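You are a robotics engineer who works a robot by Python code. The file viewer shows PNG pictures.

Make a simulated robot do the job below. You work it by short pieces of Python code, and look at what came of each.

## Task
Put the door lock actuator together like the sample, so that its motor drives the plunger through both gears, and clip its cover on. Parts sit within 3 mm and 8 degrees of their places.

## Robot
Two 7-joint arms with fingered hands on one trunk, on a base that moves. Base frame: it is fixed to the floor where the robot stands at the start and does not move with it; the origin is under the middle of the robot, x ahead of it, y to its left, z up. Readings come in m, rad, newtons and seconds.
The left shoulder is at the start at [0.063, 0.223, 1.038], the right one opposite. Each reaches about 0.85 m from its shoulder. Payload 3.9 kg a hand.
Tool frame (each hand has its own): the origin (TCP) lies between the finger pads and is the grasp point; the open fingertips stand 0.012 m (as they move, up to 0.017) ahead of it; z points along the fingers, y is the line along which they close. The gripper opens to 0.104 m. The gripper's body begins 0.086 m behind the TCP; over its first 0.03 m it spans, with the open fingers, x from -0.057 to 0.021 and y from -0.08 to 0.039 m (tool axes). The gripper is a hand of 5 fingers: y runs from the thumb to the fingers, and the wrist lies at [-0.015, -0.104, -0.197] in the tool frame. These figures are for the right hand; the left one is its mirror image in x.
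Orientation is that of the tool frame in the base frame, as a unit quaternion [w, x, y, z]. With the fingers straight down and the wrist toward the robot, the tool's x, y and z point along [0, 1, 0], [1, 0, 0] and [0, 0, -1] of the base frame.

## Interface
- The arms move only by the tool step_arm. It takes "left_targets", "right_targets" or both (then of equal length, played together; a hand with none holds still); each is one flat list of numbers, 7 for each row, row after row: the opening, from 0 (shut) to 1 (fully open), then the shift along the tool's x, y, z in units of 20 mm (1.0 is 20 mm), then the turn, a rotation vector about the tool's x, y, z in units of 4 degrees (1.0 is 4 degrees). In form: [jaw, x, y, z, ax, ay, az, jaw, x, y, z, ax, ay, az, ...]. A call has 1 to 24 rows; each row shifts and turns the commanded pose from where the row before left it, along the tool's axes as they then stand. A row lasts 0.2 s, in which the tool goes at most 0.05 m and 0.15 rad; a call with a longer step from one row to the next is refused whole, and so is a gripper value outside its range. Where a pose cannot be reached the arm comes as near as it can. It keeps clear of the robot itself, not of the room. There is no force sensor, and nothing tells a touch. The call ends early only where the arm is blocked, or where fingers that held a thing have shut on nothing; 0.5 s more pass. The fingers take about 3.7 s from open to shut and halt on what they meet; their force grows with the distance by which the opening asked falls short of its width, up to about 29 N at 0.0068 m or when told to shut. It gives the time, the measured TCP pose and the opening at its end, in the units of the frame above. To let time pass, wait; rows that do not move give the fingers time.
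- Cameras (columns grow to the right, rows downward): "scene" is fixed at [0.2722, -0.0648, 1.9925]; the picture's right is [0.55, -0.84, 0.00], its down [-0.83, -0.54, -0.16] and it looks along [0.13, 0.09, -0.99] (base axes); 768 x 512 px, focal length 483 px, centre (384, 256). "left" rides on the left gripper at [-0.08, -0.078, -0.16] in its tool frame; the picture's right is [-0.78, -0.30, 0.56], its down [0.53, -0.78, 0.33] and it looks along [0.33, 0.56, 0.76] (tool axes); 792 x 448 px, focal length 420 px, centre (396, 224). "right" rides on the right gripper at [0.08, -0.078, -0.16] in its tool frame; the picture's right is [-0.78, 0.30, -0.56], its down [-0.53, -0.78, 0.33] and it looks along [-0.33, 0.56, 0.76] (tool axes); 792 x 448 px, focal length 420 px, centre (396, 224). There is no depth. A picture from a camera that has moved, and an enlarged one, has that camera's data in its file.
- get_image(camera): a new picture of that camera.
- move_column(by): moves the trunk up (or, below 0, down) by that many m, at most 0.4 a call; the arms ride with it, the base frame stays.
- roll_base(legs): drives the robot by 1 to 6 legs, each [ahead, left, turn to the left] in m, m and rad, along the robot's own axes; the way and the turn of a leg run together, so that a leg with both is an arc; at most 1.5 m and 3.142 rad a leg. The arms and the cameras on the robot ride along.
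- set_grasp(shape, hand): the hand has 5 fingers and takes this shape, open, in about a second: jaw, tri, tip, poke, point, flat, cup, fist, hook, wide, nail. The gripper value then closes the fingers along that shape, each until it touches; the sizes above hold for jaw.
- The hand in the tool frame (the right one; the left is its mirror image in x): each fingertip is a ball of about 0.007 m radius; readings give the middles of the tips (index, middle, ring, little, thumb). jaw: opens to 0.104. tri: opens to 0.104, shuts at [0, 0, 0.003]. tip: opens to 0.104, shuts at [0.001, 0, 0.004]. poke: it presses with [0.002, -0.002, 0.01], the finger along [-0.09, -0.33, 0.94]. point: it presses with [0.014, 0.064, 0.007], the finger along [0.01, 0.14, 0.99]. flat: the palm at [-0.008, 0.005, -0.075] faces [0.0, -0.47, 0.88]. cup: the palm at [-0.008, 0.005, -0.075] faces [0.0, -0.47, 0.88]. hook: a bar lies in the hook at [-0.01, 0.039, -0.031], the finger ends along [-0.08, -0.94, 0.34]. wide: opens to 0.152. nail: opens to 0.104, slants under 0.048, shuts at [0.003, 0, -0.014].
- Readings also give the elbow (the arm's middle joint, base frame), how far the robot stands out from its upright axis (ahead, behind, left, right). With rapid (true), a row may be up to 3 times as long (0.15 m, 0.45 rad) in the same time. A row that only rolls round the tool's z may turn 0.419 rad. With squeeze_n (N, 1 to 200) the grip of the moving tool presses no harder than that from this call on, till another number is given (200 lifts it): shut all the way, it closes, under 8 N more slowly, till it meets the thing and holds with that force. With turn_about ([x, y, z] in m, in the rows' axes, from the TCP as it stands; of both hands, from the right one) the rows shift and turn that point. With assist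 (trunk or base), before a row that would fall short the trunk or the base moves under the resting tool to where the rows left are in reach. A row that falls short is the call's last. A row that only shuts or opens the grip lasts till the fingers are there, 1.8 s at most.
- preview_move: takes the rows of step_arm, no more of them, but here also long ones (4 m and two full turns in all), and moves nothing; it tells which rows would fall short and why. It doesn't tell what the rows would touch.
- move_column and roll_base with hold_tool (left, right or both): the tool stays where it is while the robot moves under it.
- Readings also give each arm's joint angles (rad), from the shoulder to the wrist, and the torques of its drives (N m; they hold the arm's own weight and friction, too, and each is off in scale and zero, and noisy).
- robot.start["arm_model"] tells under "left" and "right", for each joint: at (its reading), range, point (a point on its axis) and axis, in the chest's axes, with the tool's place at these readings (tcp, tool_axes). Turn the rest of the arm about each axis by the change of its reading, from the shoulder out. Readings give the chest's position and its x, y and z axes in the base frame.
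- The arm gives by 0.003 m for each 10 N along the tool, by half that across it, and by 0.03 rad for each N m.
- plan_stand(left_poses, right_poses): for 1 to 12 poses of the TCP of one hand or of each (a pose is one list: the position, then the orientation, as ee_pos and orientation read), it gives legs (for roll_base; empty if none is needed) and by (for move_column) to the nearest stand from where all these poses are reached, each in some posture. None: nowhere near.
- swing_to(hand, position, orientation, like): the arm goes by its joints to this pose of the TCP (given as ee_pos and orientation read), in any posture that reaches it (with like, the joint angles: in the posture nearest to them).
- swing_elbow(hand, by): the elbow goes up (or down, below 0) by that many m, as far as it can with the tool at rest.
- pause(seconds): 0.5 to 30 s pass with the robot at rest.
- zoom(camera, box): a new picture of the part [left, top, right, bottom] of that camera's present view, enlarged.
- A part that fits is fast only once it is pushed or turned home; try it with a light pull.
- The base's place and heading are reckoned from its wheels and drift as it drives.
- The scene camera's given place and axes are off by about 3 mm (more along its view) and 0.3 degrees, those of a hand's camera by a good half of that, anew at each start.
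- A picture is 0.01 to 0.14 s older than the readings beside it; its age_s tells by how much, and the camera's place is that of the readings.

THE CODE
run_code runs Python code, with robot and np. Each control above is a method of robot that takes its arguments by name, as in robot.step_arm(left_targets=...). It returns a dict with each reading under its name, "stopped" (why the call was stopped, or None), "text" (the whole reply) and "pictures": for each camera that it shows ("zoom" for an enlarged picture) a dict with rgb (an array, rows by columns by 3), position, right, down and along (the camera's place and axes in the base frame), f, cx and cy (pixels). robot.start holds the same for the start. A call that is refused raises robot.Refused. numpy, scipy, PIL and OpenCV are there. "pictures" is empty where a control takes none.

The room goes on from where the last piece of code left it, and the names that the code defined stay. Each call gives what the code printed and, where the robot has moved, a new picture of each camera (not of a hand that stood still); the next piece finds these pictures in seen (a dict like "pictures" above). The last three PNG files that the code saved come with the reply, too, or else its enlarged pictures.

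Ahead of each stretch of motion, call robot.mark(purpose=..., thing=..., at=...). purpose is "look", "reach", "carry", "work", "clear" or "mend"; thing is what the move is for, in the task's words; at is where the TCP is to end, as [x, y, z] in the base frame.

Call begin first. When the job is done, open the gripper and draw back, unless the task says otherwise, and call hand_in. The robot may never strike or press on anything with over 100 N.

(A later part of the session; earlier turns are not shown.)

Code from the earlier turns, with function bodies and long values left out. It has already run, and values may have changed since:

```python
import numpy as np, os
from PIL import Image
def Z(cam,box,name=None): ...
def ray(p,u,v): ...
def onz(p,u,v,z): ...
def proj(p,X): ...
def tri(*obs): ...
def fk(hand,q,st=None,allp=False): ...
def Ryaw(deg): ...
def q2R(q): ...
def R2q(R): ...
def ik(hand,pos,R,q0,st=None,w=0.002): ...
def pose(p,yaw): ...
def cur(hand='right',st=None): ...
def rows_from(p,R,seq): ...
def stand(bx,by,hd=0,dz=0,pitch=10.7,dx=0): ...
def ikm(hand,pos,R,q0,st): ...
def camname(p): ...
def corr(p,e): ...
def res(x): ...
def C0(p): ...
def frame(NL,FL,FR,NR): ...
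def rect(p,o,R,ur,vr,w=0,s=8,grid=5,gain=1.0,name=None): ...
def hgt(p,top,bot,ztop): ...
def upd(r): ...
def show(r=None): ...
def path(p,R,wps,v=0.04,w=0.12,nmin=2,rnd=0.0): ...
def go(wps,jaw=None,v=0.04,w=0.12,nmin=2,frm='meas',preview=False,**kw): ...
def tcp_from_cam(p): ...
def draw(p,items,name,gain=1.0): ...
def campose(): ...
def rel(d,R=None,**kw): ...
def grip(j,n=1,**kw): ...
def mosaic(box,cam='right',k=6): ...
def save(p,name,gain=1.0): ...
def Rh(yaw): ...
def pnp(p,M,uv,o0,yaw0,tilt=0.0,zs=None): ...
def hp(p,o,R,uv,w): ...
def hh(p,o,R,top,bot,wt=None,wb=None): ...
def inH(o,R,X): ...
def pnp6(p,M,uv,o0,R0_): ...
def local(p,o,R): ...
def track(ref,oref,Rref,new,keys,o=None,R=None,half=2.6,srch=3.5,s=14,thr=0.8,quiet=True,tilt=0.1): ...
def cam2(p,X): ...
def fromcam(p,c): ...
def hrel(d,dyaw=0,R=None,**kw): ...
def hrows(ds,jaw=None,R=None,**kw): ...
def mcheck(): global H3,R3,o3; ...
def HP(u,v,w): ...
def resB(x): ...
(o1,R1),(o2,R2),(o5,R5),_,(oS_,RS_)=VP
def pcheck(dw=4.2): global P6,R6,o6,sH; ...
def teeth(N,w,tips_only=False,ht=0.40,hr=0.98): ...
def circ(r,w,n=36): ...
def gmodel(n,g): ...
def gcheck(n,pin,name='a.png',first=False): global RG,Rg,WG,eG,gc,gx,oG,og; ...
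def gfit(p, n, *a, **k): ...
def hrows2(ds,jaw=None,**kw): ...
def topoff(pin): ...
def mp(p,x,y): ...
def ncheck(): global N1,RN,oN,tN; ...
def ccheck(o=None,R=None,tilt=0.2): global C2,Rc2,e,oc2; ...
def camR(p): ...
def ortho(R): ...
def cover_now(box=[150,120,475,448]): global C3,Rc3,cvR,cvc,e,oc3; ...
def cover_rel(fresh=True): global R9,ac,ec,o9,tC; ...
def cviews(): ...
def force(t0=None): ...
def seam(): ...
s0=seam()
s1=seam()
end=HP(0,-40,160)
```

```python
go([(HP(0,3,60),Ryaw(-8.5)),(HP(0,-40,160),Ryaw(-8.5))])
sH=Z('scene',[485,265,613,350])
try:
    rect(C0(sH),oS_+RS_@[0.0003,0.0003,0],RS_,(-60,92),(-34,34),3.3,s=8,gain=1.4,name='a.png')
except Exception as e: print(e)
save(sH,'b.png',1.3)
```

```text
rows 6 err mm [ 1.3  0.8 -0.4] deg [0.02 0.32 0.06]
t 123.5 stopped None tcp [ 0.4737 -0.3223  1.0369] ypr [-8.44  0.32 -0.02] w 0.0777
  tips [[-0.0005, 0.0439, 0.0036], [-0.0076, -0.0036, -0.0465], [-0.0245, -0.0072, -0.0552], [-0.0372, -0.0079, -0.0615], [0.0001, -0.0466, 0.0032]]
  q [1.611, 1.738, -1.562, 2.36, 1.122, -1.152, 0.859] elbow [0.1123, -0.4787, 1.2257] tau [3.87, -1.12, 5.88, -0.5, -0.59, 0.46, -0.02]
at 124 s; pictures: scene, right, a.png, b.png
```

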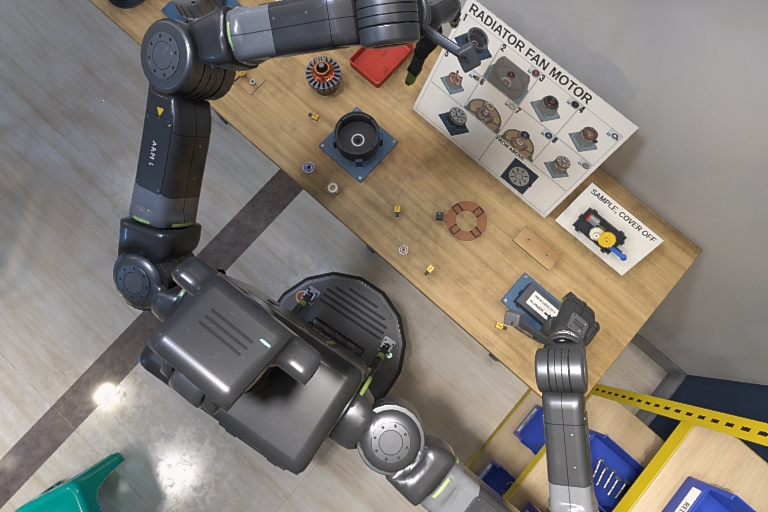

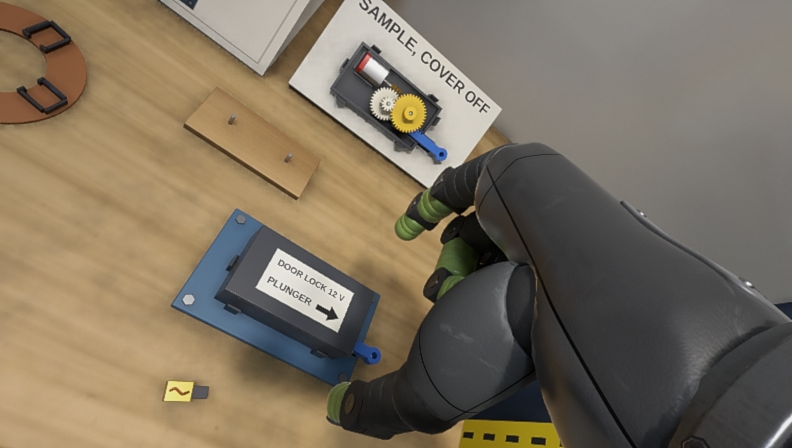

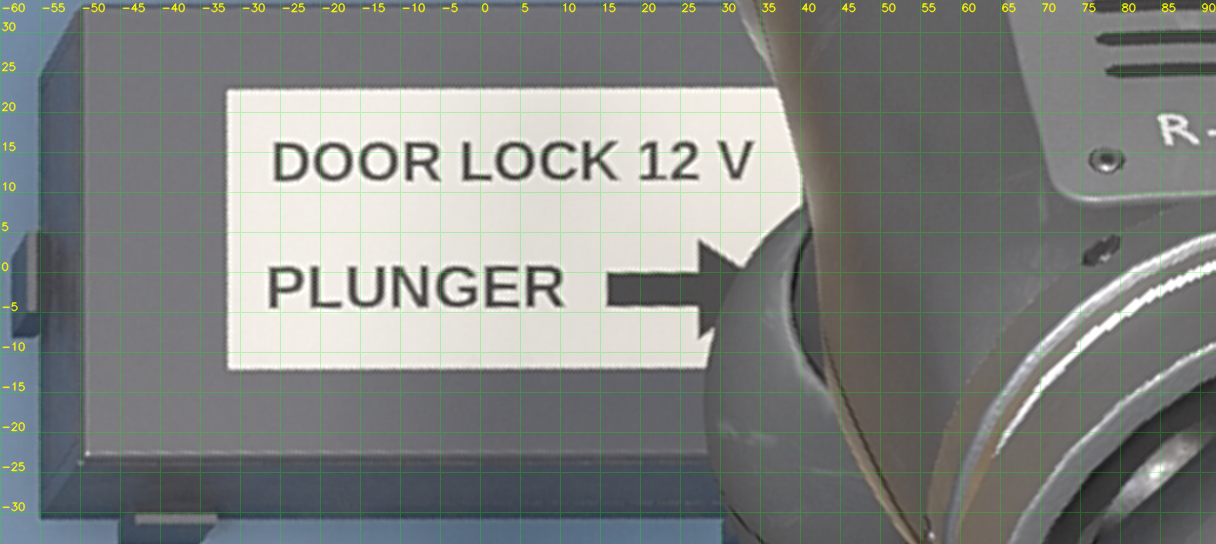

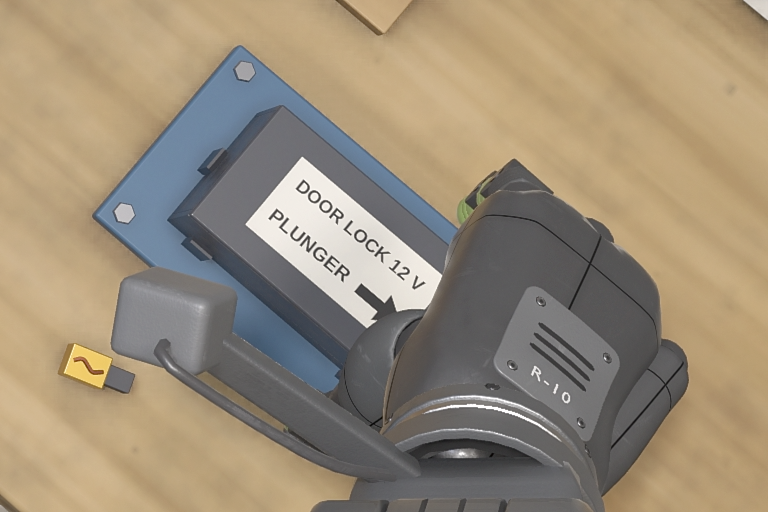

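```python
h=Z('right',[160,205,420,395]); save(h,'b.png',1.6)
h2=Z('right',[290,305,400,385]); save(h2,'c.png',1.8)
# plunger eye in housing frame
import cv2
def hit(p,px,py,w):
    d=np.array(p['along'])+np.array(p['right'])*(px-p['cx'])/p['f']+np.array(p['down'])*(py-p['cy'])/p['f']
    o=np.array(p['position']); z=HP(0,0,w)[2]
    X=o+d*(z-o[2])/d[2]
    O=HP(0,0,w); U=(HP(1,0,w)-O); V=(HP(0,1,w)-O)
    return np.array([(X-O)@U/(U@U),(X-O)@V/(V@V)])
p=seen['right']
print('eye',hit(p,374,355,3.3))
print('label corners',[hit(p,x,y,24.9).round(1) for x,y in [(277,249),(355,294),(338,333),(255,287)]])
```

```text
eye [ 81.8089 -11.7999]
label corners [array([-35.1,  16.1]), array([36.5, 17.1]), array([ 35.7, -17.3]), array([-35.4, -17. ])]
at 124 s; pictures: b.png, c.png
```

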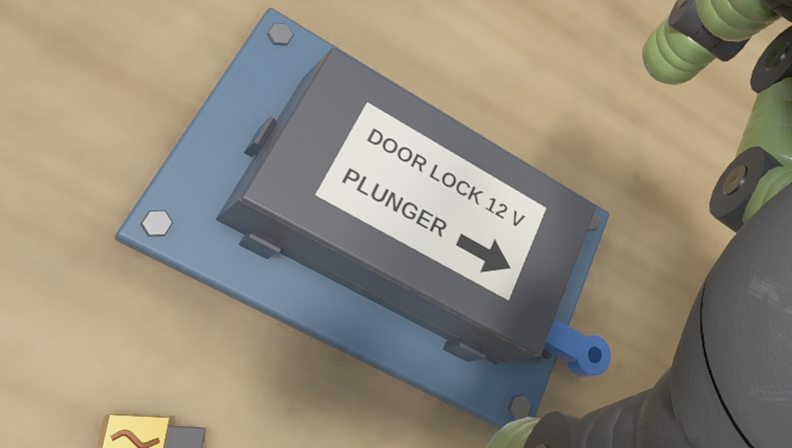

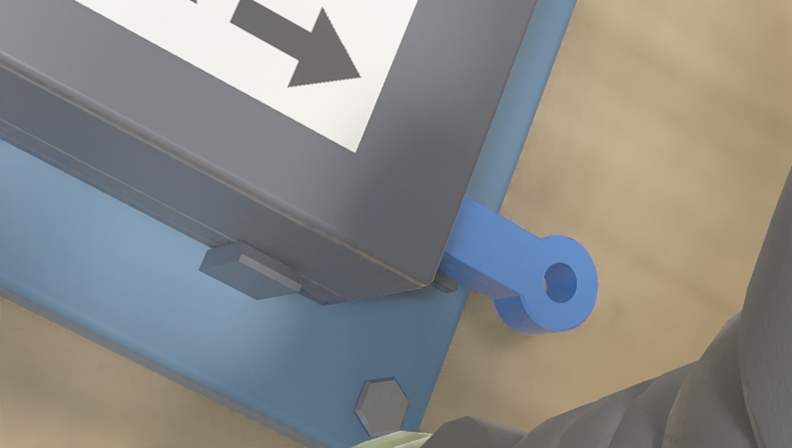

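Request:
hand_in()

```text
Handed in.
```

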